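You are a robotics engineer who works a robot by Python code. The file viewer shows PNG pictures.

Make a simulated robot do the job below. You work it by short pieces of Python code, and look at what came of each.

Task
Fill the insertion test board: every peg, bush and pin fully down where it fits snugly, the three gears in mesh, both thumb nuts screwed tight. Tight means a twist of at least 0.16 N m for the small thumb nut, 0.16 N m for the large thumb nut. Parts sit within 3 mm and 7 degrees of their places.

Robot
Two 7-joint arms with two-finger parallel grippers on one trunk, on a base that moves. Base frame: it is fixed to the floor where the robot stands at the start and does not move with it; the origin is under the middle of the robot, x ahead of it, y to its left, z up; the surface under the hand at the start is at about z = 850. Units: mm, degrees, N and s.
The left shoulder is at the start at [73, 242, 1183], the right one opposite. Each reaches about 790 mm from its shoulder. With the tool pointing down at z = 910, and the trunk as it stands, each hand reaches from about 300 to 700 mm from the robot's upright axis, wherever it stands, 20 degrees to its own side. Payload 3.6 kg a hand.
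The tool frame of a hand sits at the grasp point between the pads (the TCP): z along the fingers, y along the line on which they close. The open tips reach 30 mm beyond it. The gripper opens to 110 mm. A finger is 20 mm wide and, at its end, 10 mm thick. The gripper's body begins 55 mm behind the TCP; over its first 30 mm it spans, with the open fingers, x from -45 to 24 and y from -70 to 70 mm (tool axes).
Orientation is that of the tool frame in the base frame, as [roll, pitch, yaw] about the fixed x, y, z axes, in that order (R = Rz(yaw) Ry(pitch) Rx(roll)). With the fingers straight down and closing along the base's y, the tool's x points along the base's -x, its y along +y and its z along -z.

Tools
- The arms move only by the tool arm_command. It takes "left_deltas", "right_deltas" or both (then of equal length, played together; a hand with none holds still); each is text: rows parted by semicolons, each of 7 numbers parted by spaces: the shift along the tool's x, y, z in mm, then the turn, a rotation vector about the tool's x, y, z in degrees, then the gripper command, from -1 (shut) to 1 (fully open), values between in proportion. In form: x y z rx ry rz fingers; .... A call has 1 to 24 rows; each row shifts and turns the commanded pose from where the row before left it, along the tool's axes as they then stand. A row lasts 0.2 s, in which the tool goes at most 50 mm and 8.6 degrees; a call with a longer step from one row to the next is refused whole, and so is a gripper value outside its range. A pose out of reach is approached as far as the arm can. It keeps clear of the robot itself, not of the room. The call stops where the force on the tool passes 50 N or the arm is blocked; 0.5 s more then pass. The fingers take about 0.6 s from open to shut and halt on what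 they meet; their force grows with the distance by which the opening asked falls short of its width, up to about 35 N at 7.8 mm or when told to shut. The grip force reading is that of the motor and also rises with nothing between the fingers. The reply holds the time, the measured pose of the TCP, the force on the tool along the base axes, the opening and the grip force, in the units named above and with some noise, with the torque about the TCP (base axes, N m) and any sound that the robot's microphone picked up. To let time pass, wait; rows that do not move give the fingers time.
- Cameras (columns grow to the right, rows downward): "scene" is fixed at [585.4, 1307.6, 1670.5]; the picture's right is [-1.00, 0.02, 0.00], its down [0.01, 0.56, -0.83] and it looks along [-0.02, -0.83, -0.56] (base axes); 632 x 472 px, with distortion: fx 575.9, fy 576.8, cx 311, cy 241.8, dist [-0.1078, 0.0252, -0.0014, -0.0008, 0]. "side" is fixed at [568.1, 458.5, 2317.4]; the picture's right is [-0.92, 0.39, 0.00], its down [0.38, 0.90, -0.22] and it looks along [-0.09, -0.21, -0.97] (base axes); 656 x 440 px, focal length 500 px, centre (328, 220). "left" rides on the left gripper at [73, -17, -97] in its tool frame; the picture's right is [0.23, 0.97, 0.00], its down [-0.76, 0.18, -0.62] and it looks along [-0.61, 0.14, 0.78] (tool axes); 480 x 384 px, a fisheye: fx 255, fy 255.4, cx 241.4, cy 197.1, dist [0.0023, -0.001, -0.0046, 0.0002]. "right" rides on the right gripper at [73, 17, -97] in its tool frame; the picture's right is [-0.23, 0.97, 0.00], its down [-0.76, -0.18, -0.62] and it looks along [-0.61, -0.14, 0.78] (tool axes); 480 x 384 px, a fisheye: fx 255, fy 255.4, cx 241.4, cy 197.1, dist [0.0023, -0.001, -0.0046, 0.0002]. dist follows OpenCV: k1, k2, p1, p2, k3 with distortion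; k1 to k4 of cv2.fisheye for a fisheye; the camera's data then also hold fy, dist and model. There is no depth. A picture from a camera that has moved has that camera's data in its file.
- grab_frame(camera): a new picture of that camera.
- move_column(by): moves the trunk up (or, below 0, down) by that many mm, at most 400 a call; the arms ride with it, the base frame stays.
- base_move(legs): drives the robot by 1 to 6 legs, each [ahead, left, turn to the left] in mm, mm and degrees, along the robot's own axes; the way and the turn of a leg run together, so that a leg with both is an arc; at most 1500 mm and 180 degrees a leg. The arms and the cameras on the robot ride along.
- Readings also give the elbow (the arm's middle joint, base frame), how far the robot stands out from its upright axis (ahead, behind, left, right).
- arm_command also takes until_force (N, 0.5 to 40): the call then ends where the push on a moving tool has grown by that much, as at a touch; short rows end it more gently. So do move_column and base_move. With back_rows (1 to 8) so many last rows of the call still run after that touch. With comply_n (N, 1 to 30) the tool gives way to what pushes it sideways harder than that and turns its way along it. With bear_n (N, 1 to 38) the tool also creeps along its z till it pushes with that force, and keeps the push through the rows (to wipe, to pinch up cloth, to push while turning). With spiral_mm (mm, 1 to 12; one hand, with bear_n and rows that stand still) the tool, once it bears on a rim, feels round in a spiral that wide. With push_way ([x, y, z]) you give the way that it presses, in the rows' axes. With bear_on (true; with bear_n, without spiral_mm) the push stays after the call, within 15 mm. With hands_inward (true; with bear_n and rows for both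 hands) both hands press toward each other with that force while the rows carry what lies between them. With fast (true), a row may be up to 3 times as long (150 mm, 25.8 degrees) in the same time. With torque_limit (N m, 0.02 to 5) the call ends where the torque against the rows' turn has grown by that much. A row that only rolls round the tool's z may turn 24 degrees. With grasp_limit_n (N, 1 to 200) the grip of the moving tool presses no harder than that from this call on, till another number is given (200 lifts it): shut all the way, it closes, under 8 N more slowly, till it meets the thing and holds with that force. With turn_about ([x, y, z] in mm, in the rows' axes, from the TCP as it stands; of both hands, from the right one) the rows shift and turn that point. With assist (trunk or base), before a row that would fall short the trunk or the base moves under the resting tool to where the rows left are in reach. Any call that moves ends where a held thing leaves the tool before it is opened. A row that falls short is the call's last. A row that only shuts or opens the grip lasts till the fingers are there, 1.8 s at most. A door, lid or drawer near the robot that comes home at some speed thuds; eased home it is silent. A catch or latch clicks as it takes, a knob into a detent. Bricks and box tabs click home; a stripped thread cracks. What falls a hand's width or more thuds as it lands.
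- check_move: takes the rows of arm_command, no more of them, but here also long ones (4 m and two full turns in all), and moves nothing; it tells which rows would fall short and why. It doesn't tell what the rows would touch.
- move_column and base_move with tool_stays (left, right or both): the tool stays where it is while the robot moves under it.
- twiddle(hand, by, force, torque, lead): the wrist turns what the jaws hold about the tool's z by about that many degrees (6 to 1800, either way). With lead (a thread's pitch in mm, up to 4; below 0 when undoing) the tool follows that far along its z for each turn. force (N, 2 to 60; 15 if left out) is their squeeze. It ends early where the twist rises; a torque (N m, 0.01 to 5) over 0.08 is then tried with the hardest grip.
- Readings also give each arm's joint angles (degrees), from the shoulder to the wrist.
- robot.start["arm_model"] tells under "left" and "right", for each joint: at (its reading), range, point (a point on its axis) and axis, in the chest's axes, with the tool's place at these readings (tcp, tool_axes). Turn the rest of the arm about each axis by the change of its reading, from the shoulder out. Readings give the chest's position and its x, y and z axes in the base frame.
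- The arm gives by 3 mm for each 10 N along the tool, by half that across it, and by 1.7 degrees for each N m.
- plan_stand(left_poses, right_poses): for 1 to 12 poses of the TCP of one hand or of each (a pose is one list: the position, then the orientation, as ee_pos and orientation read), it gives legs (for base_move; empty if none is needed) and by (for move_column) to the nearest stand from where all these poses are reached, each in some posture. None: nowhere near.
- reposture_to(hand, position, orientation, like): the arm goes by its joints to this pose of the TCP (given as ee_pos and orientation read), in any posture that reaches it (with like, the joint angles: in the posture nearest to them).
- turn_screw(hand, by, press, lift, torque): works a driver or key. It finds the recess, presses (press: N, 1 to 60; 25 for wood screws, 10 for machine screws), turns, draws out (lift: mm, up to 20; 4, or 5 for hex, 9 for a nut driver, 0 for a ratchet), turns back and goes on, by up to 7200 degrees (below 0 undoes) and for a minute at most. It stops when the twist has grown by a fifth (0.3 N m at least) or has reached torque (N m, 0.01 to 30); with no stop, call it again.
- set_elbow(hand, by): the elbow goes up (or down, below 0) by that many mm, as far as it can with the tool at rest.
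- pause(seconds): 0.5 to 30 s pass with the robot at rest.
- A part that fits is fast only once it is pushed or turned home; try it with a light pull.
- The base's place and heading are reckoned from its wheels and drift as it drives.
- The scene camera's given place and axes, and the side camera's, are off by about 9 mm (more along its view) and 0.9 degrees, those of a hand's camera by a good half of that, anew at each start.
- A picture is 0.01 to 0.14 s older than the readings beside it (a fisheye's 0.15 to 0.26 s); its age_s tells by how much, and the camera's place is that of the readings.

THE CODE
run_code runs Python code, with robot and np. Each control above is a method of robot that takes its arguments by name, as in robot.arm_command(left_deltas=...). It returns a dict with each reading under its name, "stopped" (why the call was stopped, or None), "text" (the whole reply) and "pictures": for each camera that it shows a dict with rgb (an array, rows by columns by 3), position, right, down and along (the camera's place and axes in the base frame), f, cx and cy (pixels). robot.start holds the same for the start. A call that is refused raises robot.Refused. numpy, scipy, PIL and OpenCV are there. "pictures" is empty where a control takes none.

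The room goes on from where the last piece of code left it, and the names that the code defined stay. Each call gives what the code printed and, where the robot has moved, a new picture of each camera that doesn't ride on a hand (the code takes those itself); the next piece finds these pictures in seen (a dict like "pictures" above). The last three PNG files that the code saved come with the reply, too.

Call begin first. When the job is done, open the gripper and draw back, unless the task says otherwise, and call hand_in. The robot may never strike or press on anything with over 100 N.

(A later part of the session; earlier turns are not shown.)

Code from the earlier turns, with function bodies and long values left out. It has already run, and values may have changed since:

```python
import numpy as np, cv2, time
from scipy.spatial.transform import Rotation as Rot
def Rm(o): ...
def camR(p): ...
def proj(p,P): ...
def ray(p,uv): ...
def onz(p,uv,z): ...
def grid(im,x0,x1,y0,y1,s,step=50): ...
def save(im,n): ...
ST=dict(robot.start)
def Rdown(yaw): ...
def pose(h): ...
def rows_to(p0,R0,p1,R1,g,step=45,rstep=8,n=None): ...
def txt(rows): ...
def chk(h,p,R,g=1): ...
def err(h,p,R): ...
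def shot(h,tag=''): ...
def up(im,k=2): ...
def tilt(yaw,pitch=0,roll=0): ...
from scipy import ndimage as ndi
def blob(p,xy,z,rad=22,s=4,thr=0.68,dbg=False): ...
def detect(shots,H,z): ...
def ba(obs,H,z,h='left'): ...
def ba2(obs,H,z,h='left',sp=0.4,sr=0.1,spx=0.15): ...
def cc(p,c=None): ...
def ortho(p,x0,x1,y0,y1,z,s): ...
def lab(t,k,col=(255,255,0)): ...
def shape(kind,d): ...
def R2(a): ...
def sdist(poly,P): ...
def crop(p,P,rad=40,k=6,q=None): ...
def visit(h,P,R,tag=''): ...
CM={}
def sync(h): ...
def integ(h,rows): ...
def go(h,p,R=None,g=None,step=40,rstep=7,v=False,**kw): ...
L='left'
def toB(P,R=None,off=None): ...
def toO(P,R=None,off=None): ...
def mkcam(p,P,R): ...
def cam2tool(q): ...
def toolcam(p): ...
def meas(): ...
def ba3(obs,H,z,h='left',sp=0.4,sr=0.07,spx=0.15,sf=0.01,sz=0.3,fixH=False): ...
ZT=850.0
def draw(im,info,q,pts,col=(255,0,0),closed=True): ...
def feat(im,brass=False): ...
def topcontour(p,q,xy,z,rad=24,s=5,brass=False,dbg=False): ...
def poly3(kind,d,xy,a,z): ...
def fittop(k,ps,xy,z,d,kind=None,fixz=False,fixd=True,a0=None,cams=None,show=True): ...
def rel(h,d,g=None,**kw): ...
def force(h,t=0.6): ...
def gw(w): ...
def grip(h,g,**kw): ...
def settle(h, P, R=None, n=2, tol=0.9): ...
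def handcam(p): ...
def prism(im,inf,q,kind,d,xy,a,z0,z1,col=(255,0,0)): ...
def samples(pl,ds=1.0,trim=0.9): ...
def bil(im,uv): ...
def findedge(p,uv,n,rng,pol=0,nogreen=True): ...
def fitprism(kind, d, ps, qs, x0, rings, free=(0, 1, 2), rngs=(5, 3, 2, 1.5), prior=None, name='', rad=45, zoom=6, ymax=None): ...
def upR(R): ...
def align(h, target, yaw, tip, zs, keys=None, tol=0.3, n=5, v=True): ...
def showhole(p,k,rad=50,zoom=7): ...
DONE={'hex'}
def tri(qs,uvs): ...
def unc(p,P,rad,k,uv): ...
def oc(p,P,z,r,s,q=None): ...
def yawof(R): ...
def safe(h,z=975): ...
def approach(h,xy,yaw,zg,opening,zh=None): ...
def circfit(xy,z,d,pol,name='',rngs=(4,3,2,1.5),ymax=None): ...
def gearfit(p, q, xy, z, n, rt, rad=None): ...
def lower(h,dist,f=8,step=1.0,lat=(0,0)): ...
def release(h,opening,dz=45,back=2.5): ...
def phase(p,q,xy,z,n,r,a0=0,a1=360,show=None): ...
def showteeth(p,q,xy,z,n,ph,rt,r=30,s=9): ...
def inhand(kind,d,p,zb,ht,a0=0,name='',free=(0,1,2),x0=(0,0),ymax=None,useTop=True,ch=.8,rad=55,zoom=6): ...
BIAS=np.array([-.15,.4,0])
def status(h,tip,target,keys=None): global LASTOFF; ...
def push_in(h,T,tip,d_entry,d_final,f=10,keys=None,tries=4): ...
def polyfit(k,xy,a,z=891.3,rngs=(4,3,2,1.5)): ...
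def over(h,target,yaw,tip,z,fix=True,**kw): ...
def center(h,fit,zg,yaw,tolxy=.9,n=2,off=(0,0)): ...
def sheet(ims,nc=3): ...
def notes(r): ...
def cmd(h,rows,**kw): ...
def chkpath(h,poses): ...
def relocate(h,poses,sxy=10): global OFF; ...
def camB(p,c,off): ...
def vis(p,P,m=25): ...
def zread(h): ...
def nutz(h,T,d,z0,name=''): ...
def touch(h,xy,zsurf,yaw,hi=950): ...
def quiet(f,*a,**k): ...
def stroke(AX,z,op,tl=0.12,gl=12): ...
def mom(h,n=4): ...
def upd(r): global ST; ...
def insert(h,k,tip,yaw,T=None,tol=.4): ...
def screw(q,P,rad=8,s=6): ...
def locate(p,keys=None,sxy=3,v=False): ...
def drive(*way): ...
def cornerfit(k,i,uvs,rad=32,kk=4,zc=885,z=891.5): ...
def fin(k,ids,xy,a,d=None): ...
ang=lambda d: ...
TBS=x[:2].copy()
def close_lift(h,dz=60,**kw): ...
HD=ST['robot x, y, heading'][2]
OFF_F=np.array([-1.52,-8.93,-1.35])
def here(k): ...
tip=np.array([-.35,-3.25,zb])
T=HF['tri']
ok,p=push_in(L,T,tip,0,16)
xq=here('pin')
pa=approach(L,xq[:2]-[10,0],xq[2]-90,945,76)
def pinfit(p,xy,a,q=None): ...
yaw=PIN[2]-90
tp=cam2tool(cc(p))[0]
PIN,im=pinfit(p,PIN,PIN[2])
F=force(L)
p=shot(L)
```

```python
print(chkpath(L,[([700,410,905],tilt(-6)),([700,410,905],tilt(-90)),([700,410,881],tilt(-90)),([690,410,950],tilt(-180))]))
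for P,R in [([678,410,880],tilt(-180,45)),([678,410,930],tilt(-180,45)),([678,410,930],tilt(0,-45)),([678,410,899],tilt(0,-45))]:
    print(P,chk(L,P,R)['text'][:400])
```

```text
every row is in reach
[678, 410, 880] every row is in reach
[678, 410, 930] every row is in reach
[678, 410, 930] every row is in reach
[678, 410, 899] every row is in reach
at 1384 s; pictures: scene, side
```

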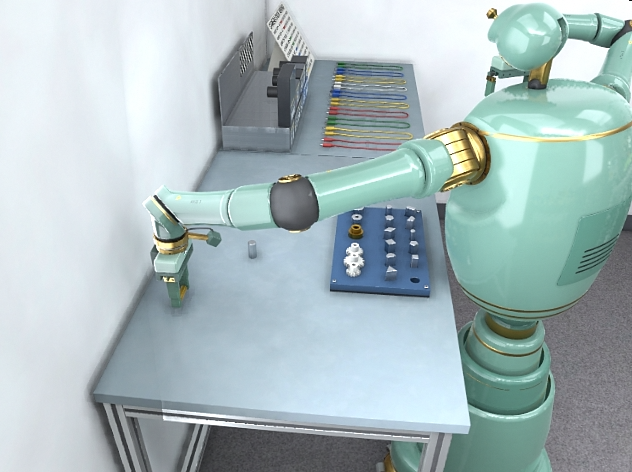

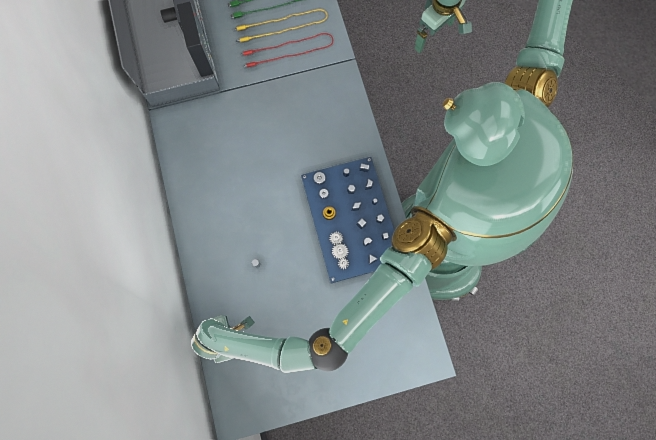

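```python
r=go(L,[690,410,903],tilt(-6),step=20,until_force=8); print(ST[L+'_finger_gap'])
r=go(L,[690,410,903],tilt(-90),rstep=5); print(ST[L+'_finger_gap'])
p=settle(L,[690,410,890],tilt(-90),n=1)
print(zread(L),force(L))
r=lower(L,14,f=2.5,step=.7); print(zread(L),force(L),ST[L+'_finger_gap'])
p=shot(L); save(p['rgb'],'l.png')
```

```text
51.6
51.6
[688.89 411.02 888.47] [ 0.19  0.08 -0.64]
STOPPED: stopped in row 14 (left hand): the force on the tool changed by as much as 
[689.63 410.17 882.45] [0.25 0.   0.21] 51.6
at 1401 s; pictures: scene, side, l.png
```

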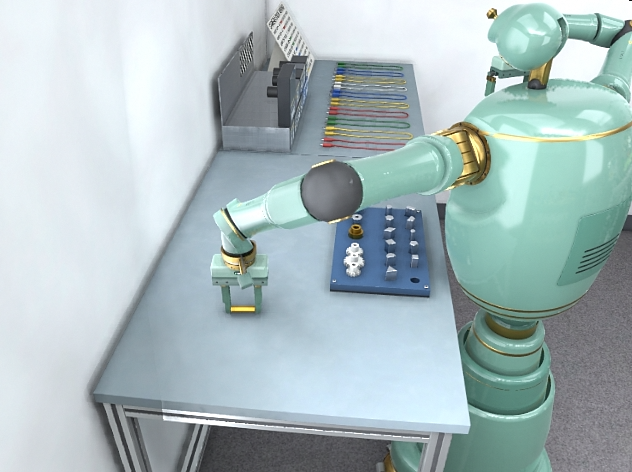

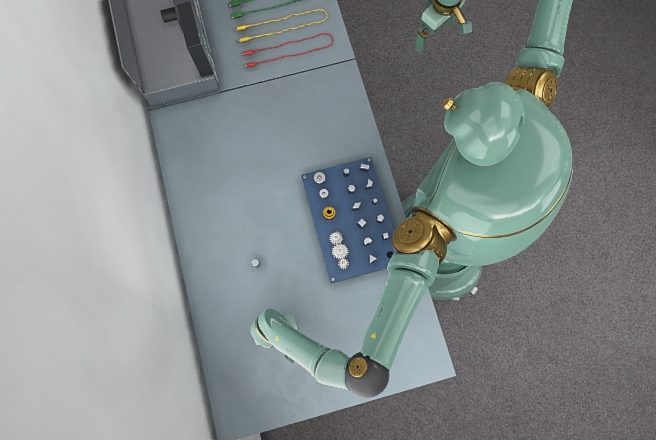

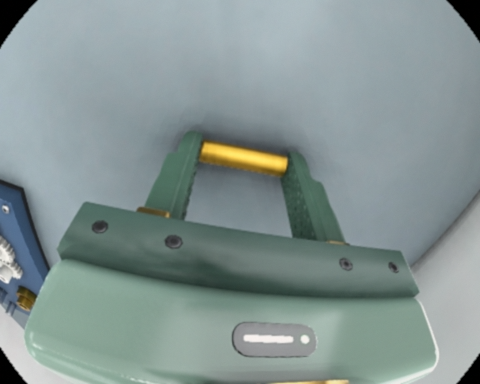

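```python
grip(L,gw(56)); grip(L,gw(64)); force(L,1.0)
rel(L,[0,0,8],step=3); rel(L,[0,0,37],step=12)
p=shot(L); x1,im1=pinfit(p,[690,410],0); force(L,2); p=shot(L); x2,im2=pinfit(p,[690,410],0)
save(np.hstack([im1,im2]),'a.png'); save(p['rgb'],'l.png')
```

```text
pin [689.6 410.2] 0.4 len 54.8 wid 15.6
pin [689.59 410.22] 0.3 len 54.8 wid 15.6
at 1409 s; pictures: scene, side, a.png, l.png
```

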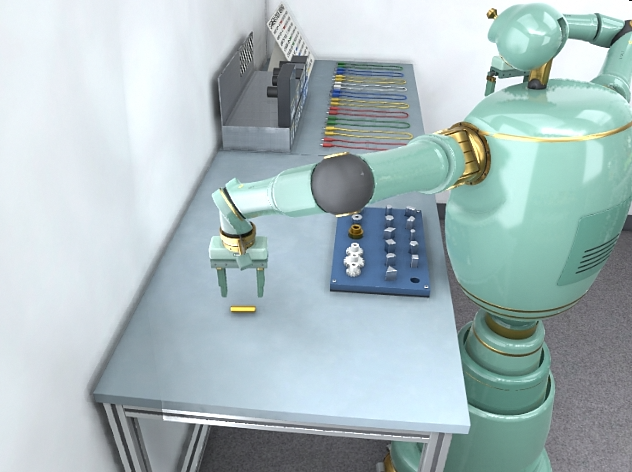

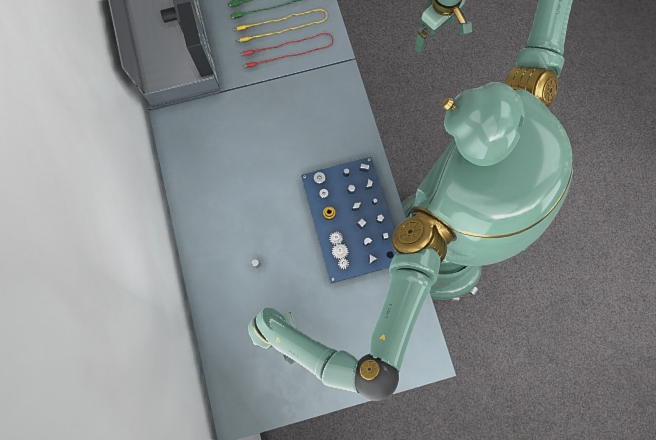

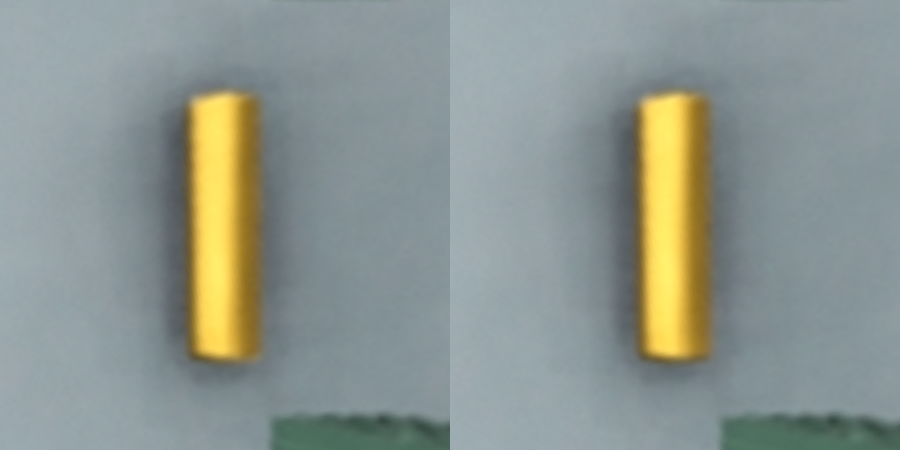

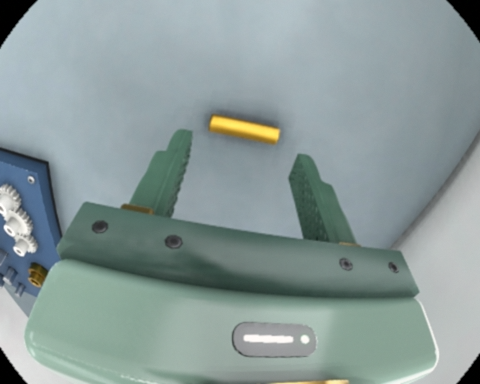

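```python
go(L,[680,410,960],tilt(-90),g=gw(36))
go(L,[667.4,410.1,960],tilt(-179.7)); Rp=tilt(-179.7,45)
r=go(L,[667.4,410.1,960],Rp,rstep=5); print(ST[L+'_joint angles'])
r=go(L,[667.4,410.1,905],Rp,step=12,until_force=5)
p=settle(L,[667.4,410.1,905],Rp,n=2)
print(cam2tool(cc(p))[0], ST[L+'_joint angles'], robot.pause(seconds=.5)['text'])
x1,im1=pinfit(p,[690,410],0); save(im1,'a.png'); save(p['rgb'],'l.png')
```

```text
[89.7, 130.9, -108.7, 141.0, 44.5, -72.5, -68.4]
[667.74107964 408.76211704 904.94513245] [93.7, 125.1, -122.9, 135.5, 32.1, -71.1, -60.5] clock: 1421.3
left_ee_pos: [668.3, 409.3, 906.2]
left_orientation: [179.9, -45.0, 0.2]
left_force: [0.5, 0.5, -0.6]
left_mean force: [0.03, 0.35, -0.02]
left_moment: [-0.01, -0.01, 0.0]
left_finger_gap: 35.6
left_finger_force: 0.0
left_joint angles: [93.7, 125.0, -122.9, 135.5, 32.1, -71.1, -60.5]
left_elbow: [440.0, 641.1, 1180.5]
right_ee_pos: [10.8, -154.1, 1130.0]
right_orientation: [179.7, -0.1, 112.1]
right_force: [-0.9, 0.9, 0.1]
right_mean force: [0.19, 0.02, -0.15]
right_moment: [0.02, 0.04, 0.01]
right_finger_gap: 109.8
right_finger_force: 0.1
right_joint angles: [146.8, 63.5, -117.0, 127.3, -100.0, 111.7, -147.3]
right_elbow: [-276.4, -136.8, 1295.3]
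trunk travel left (down, up): [-299.0, 464.0]
robot x, y, heading: [48.9, 294.7, -58.2]
stands out: [416.0, 328.0, 619.0, 580.0]
chest position: [80.7, 251.7, 1187.8]
chest axes: [[0.5246, -0.8385, -0.147], [0.8477, 0.5304, -0.0001], [0.078, -0.1246, 0.9891]]
pin [689.24 410.81] 0.1 len 54.8 wid 14.8
at 1421 s; pictures: scene, side, a.png, l.png
```

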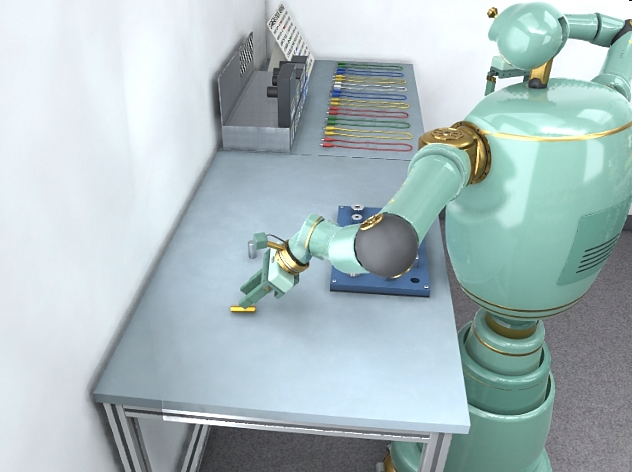

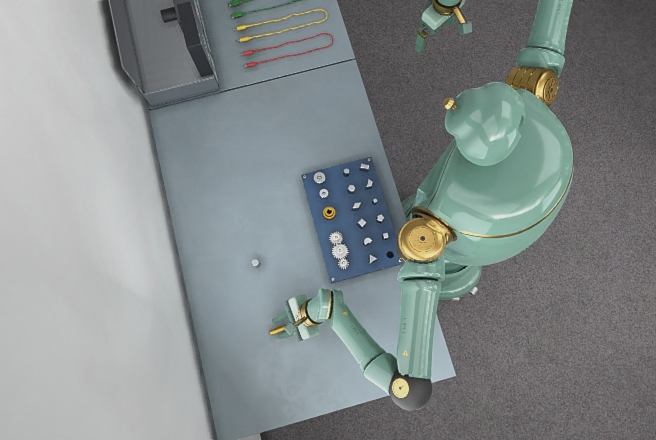

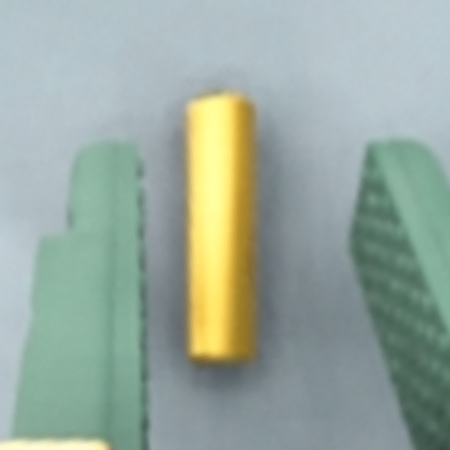

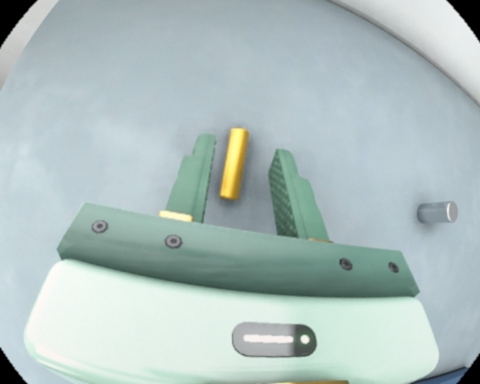

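```python
tp=cam2tool(cc(shot(L)))[0]
rel(L,[667.1-tp[0],410.6-tp[1],886-tp[2]],step=5,until_force=4)
p=shot(L); tp,tR=cam2tool(cc(p)); x1,im1=pinfit(p,[690,410],0); print(tp.round(2),Rot.from_matrix(Rp@tR.T).as_rotvec(degrees=True).round(2))
r=rel(L,[0,np.clip(x1[1]-tp[1],-1.5,1.5),-12],step=.7,until_force=2.5); F=force(L)
p=shot(L); tp,tR=cam2tool(cc(p)); x1,im1=pinfit(p,[690,410],0); print(tp.round(2),F,Rot.from_matrix(Rp@tR.T).as_rotvec(degrees=True).round(2))
save(up(p['rgb'][100:260,150:350],4) if 'up' in globals() else p['rgb'],'l.png')
```

```text
pin [689.47 410.62] 0.1 len 55.2 wid 14.6
[665.91 411.43 886.76] [ 0.1  -0.07  0.15]
STOPPED: stopped in row 15 (left hand): the force on the tool changed by as much as 
pin [688.78 411.58] -0.0 len 55.0 wid 14.4
[665.74 412.12 876.86] [0.11 1.1  1.63] [ 0.   -0.05  0.19]
at 1428 s; pictures: scene, side, l.png
```

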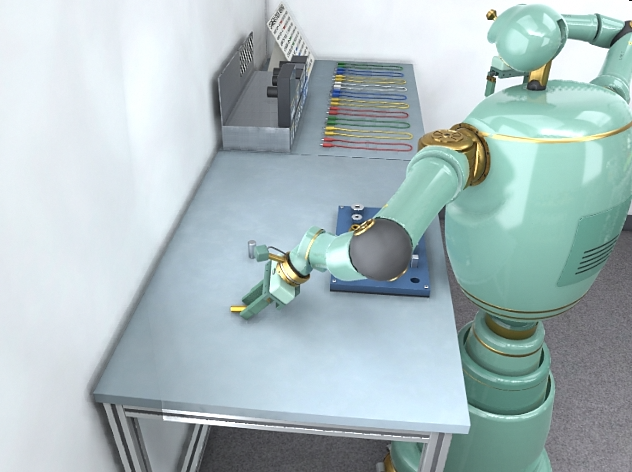

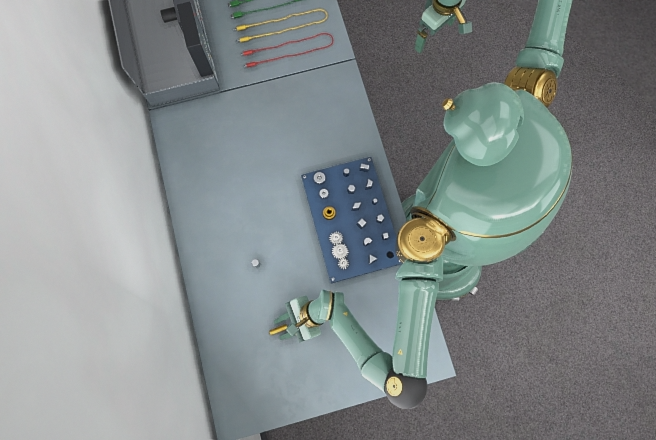

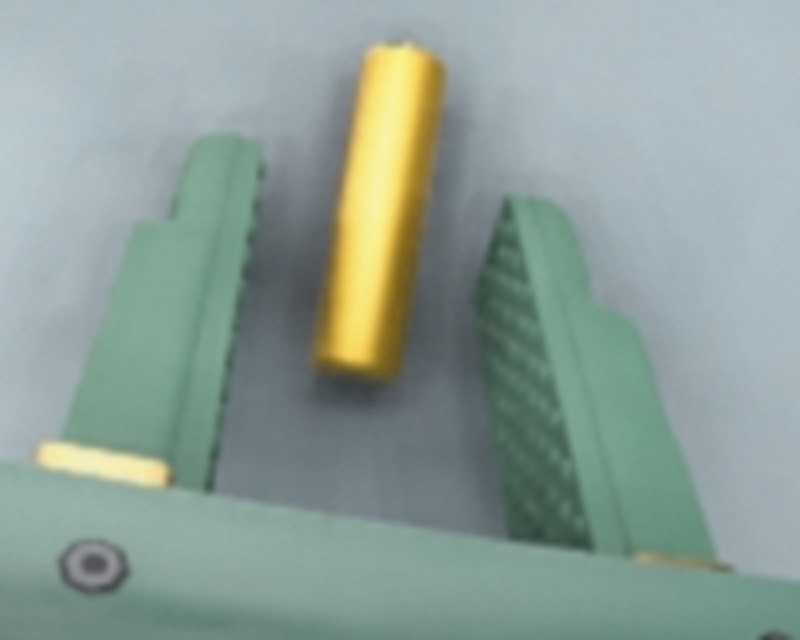

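```python
rel(L,[0,0,1.1],step=1); rel(L,[2.5,-.5,0],step=1); print(force(L))
p=shot(L); tp,tR=cam2tool(cc(p)); x1,im1=pinfit(p,[690,410],0); print(tp.round(2))
grip(L,gw(20)); r=grip(L,-1,grasp_limit_n=15); print(force(L,1.0),ST[L+'_finger_gap'],ST[L+'_finger_force'])
pg=shot(L); tpg,tRg=cam2tool(cc(pg)); print(tpg.round(2))
rel(L,[0,0,4],step=1); print(force(L,1.0),ST[L+'_finger_gap'])
rel(L,[0,0,8],step=2); print(force(L,2.0),ST[L+'_finger_gap'])
p=shot(L)
save(np.hstack([up(q_['rgb'][100:260,170:320],4) for q_ in (pg,p)]),'l.png')
```

```text
[-0.38 -0.13  0.04]
pin [689.77 411.23] 0.2 len 55.2 wid 14.5
[668.54 412.08 879.75]
[0.22 0.7  1.27] 12.9 14.9
[669.09 411.56 879.84]
[-0.14 -0.11 -0.55] 12.9
[ 0.06 -0.18 -0.85] 12.9
at 1440 s; pictures: scene, side, l.png
```

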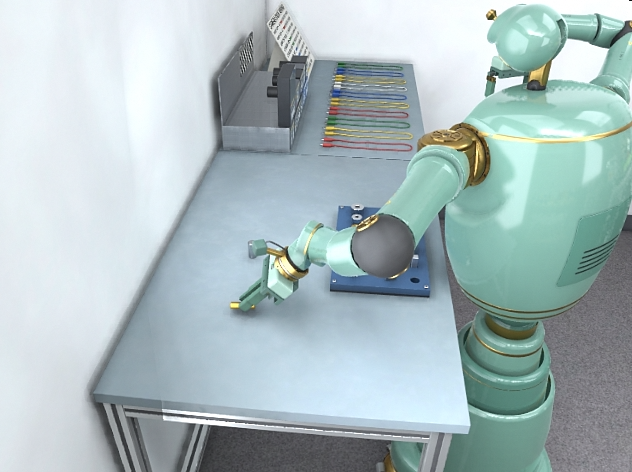

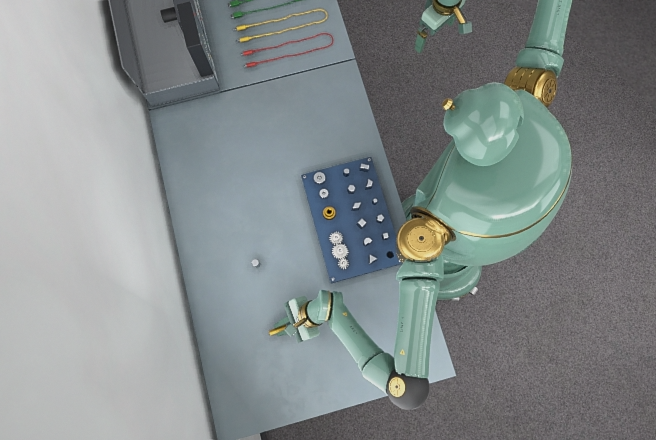

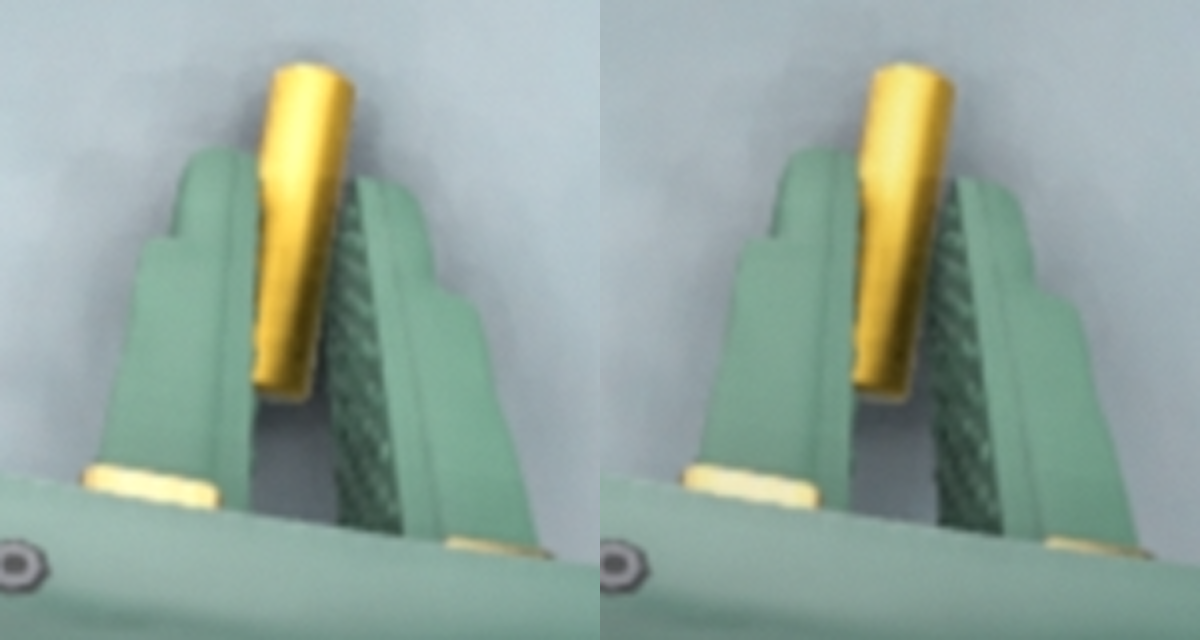

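```python
go(L,[669,411,916],Rp,step=6); 
rows=[[0,0,0,0,0,-7.5,-1]]*24
print(robot.check_move(left_deltas=txt(rows))['text'])
r=cmd(L,rows[:12]); print(ST[L+'_finger_gap'],ST[L+'_joint angles'],ST[L+'_ee_pos'])
if not r['stopped']:
    r=cmd(L,rows[:12]); print(ST[L+'_finger_gap'],ST[L+'_joint angles'],ST[L+'_ee_pos'],ST[L+'_orientation'])
p=shot(L); print(force(L))
save(np.hstack([up(q_['rgb'][100:260,170:320],4) for q_ in (pg,p)]),'l.png')
```

```text
every row is in reach
12.9 [106.5, 132.8, -124.5, 136.9, 38.7, -74.6, 15.9] [670.0, 411.9, 917.8]
12.9 [106.3, 133.0, -123.9, 137.3, 39.0, -74.7, 105.6] [668.9, 411.1, 916.6] [-179.8, 45.1, -179.7]
[ 0.12 -0.16 -0.85]
at 1448 s; pictures: scene, side, l.png
```

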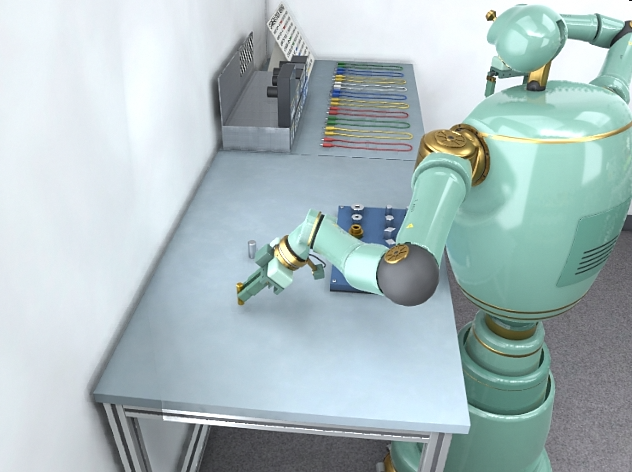

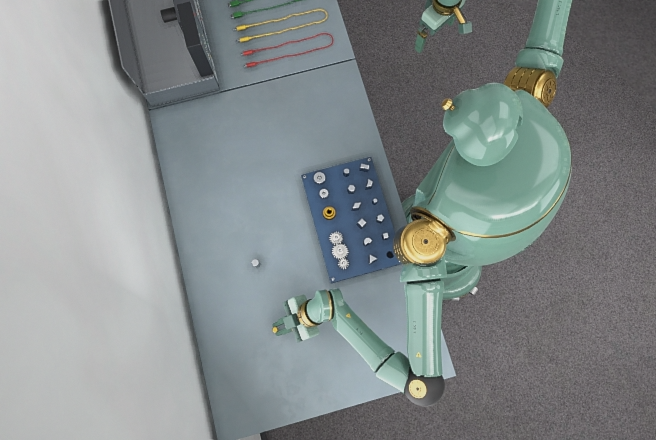

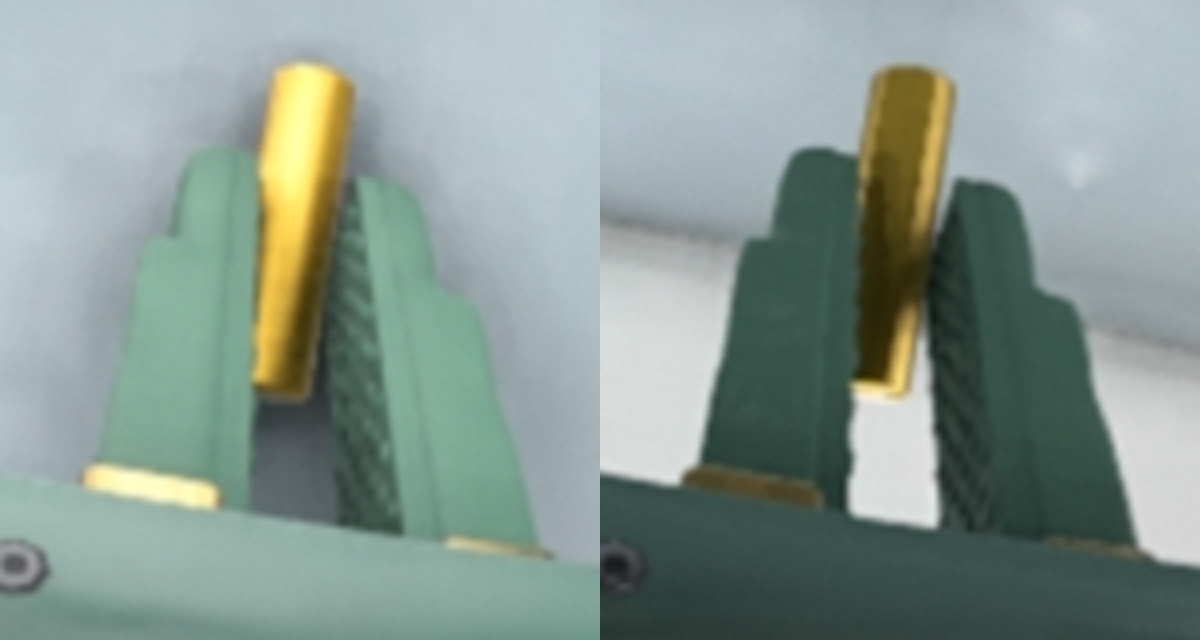

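```python
rel(L,[0,0,-12],step=3,until_force=3)
r=lower(L,14,f=2,step=.6); F=force(L,1.0); p=shot(L); tp,tR=cam2tool(cc(p)); print(tp.round(2),F, (tR@tRg.T@np.array([1,0,0])).round(3))
save(np.hstack([up(q_['rgb'][100:260,170:320],4) for q_ in (pg,p)]),'l.png')
```

```text
STOPPED: stopped in row 21 (left hand): the force on the tool changed by as much as 
[669.   410.53 895.75] [0.16 0.38 1.49] [ 0.005  0.001 -1.   ]
at 1455 s; pictures: scene, side, l.png
```

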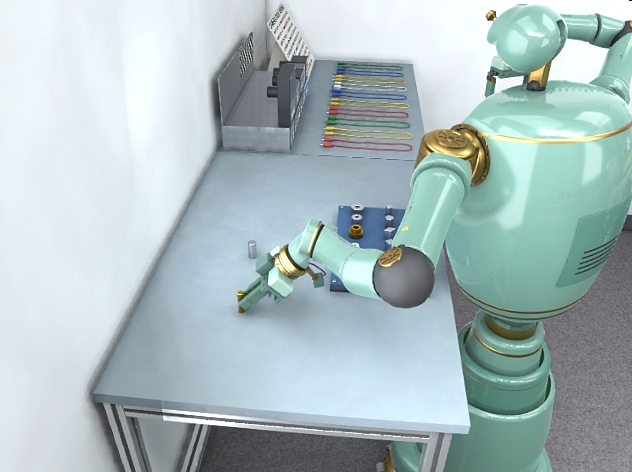

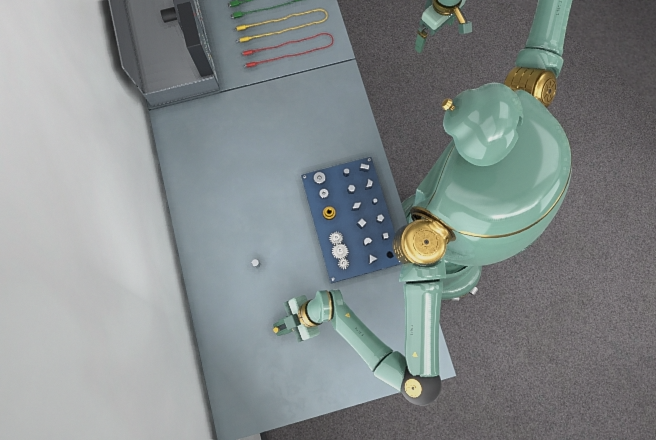

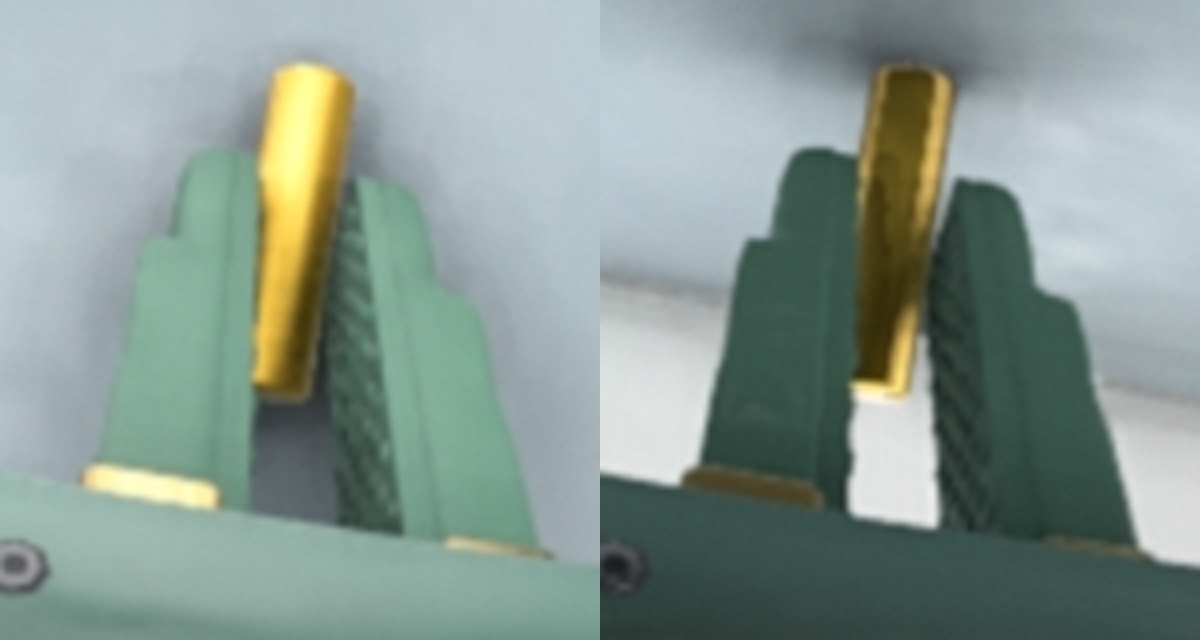

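```python
for w in (16,20,28,40): grip(L,gw(w))
force(L,1.0); p=shot(L); a=up(p['rgb'][100:260,170:320],4)
rel(L,[-10,0,10],step=4); rel(L,[-20,0,40],step=12)
p=shot(L); save(np.hstack([a,up(p['rgb'][60:220,170:320],4)]),'l.png')
PINXY=np.array([669+22.8,410.6]); print(ST[L+'_joint angles'])
print(chkpath(L,[([670,410,975],tilt(0)),([691,410,975],tilt(-75)),([691,410,975],tilt(-150)),([691,410,905],tilt(-150)),([691,410,1000],tilt(-150)),([*toO([*TBS[:2],0])[:2],1000],tilt(-150)),([*toO([*TBS[:2],0])[:2],925],tilt(-150))]))
```

```text
NOTE ['left hand out of reach, approached as far as the arm can: row 4 (row 4: joint 4 at its end (1 is at the shoulder); short by 13.0 mm and 0.0 degrees)']
[99.1, 134.7, -118.0, 143.9, 41.0, -77.1, 110.2]
every row is in reach
at 1462 s; pictures: scene, side, l.png
```

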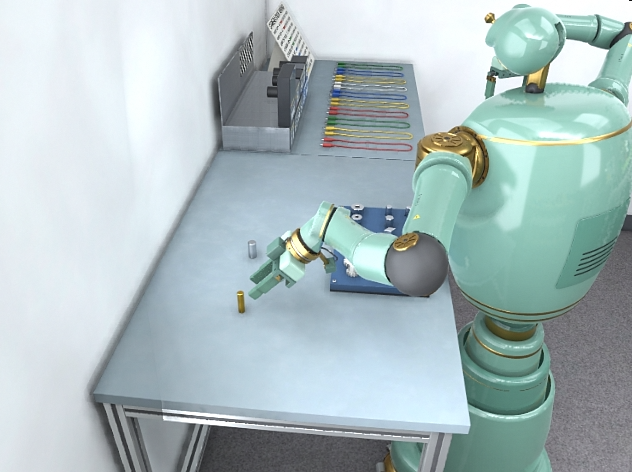

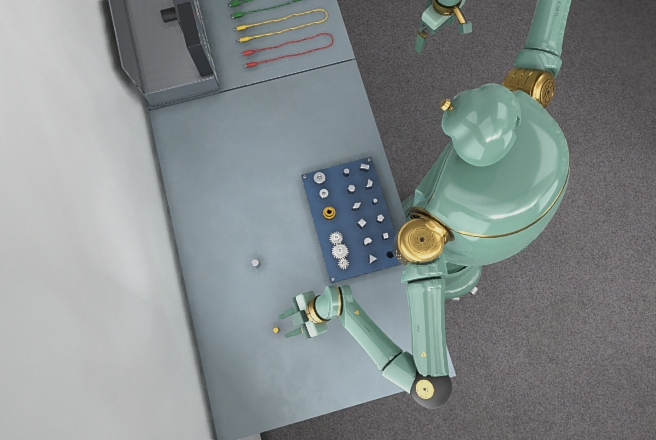

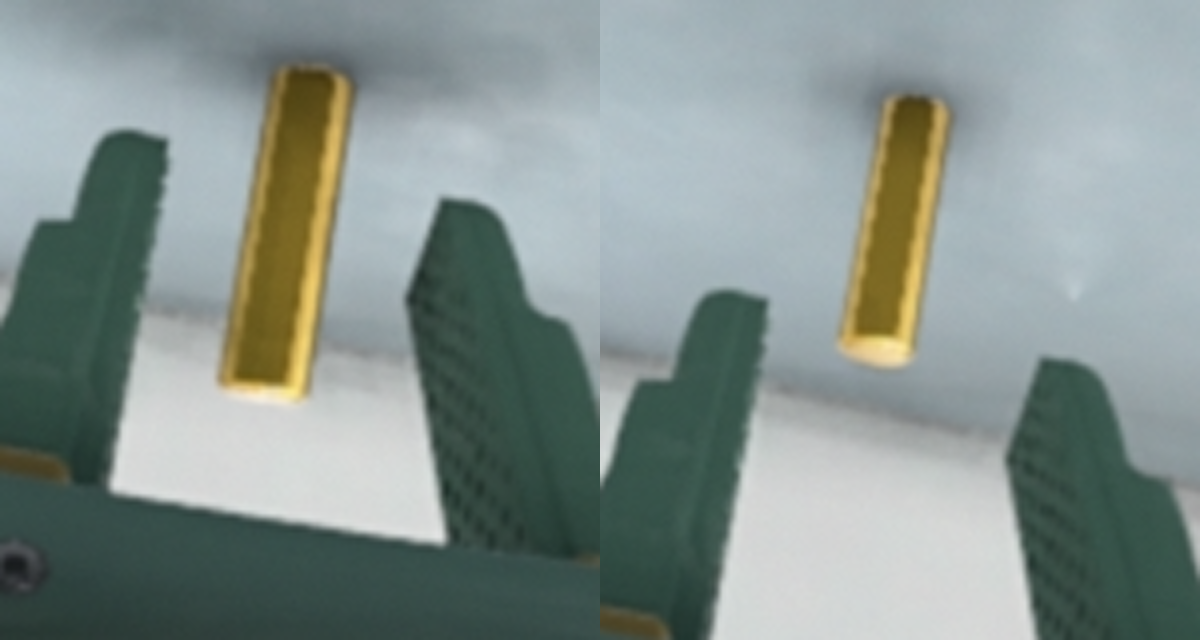

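```python
print(CM[L][0])
r=go(L,[655,410,965],tilt(0,-25),step=15,rstep=5); r=go(L,[680,410,975],tilt(0),rstep=5)
r=go(L,[691,410,975],tilt(-75)); r=go(L,[691,410,975],tilt(-150))
p=approach(L,PINXY,-150,907,32)
q=cc(p); f=circfit(PINXY,902,14,0,'pin'); xy,ims=f(p,q); print(xy)
save(ims[0] if isinstance(ims,list) else ims,'a.png'); save(p['rgb'],'l.png')
```

```text
[644.7 410.8 933.7]
pin fit [692.19 410.05   0.     0.     0.03] n 51 mad 0.21
[692.18976222 410.04743236]
at 1473 s; pictures: scene, side, a.png, l.png
```

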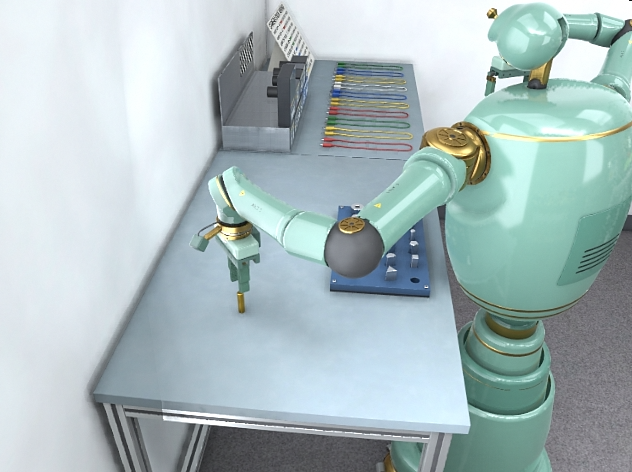

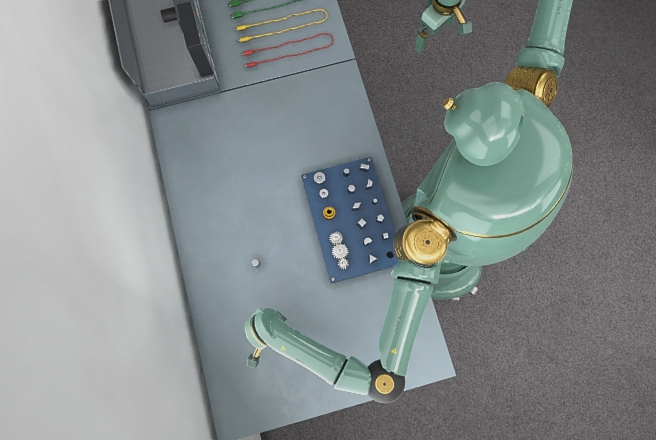

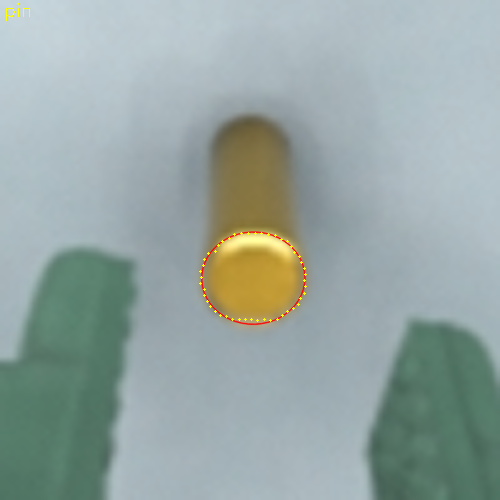

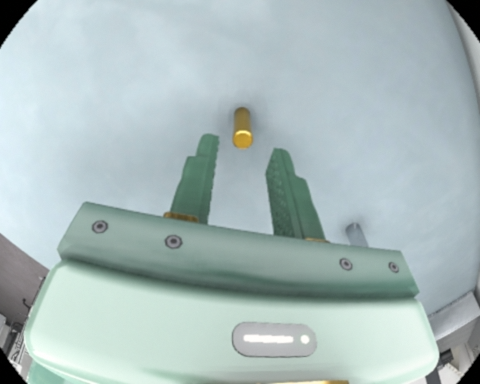

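```python
p,ims,xy=center(L,f,910,-150,tolxy=.7,n=3)
grip(L,gw(21)); pb=shot(L); grip(L,-1,grasp_limit_n=15); F=force(L,1.0); p3=shot(L); zg=np.mean([cam2tool(cc(p_))[0][2] for p_ in (pb,p3)])
print('gap',ST[L+'_finger_gap'],ST[L+'_finger_force'],F,zg)
rel(L,[0,0,3],step=1); print(force(L,2.0),ST[L+'_finger_gap']); p4=shot(L)
save(np.hstack([up(q_['rgb'][100:230,185:300],4) for q_ in (pb,p3,p4)]),'l.png')
```

```text
pin fit [692.13 410.08   0.     0.     0.05] n 51 mad 0.14
 centre [ -0.13   0.68 -40.97]
pin fit [691.85 411.68   0.     0.    -0.04] n 51 mad 0.19
 centre [ 0.33  0.39 -0.79]
gap 13.0 12.7 [-0.22  0.22  0.16] 910.6632547668551
[ 0.03  0.09 -0.73] 13.0
at 1483 s; pictures: scene, side, l.png
```

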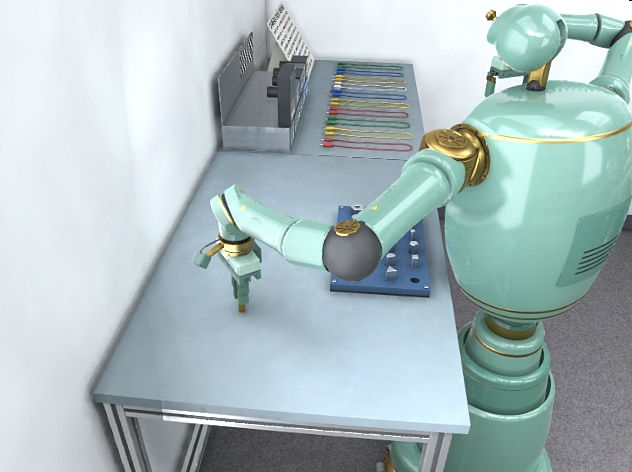

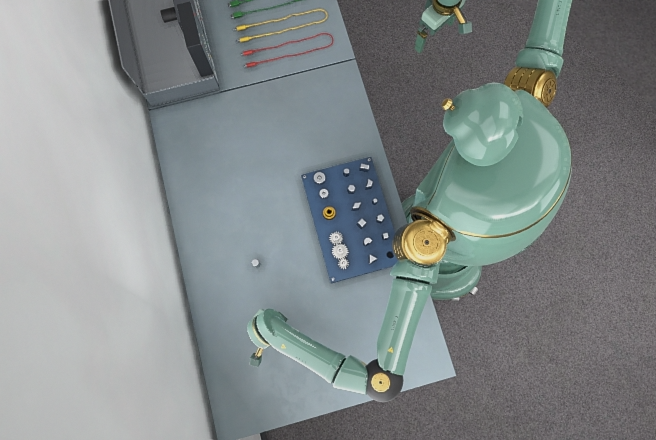

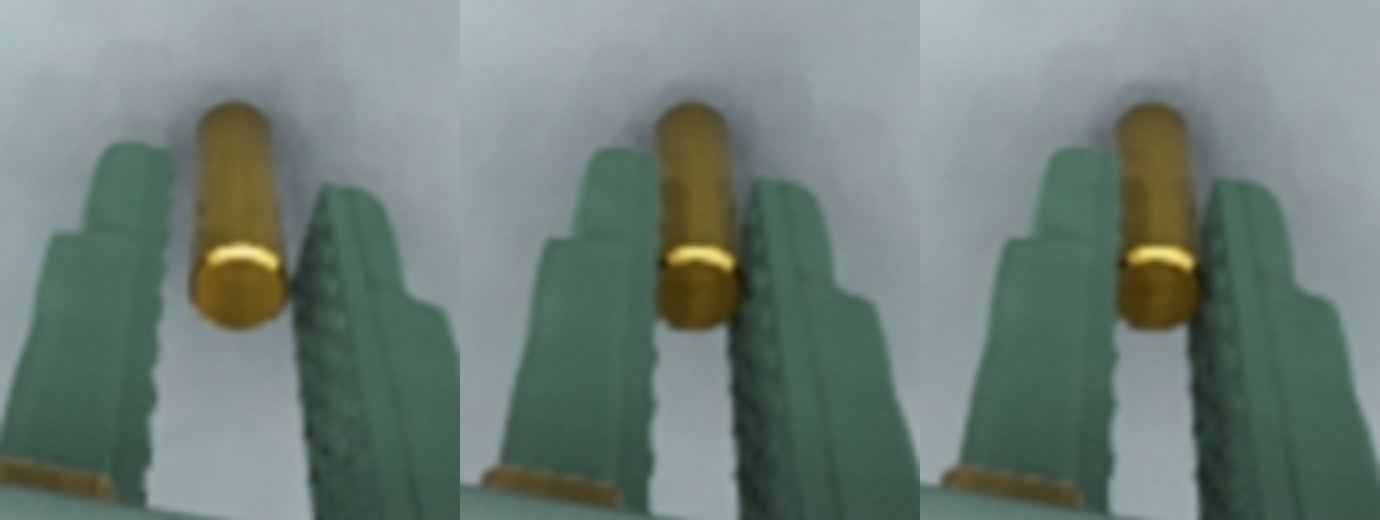

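```python
rel(L,[0,0,25],step=5); p4=shot(L); zb=ZT-zg
x,ims=inhand('rnd',[14],p4,zb,52,free=(0,1),useTop=False,name='bottom'); 
x2,ims2=fitprism('rnd',[14],[p4],[handcam(p4)],[0,0,0,0,0],[(zb+52-.5,'all',0)],free=(0,1),name='top',ymax=5.5,rad=55,zoom=6,rngs=(4,3,2,1.5),prior=[10,1,30,1,.3])
a=lambda i:i[0] if isinstance(i,list) else i
save(np.hstack([a(ims),a(ims2)]),'a.png')
tipP=np.array([x[0],-.2,zb])+BIAS; print(tipP)
go(L,[691,410,988],step=12)
go(L,[560,170,988],step=25); print(ST[L+'_finger_gap'])
r=over(L,TBS,-150,tipP,925,step=20); p=shot(L); tp,tR,q,n=locate(p,v=True,sxy=6); print(tp+upR(tR)@tipP,n,ST[L+'_joint angles'])
save(p['rgb'],'l.png')
```

```text
bottom fit [ 0.8  -0.01  0.    0.    0.  ] n 22 mad 0.12
top fit [ 0.19 -0.1   0.    0.    0.  ] n 26 mad 0.13
[  0.64855672   0.2        -60.66325477]
13.0
locate ['rndL', 'c_nl', 'c_fr'] corr [-0.18 -0.18  0.84  0.01  0.06 -0.01] res 0.05
[428.03852138 134.95932159 923.346049  ] 3 [95.5, 66.5, -90.2, 141.4, 121.9, -108.3, 19.1]
at 1491 s; pictures: scene, side, a.png, l.png
```

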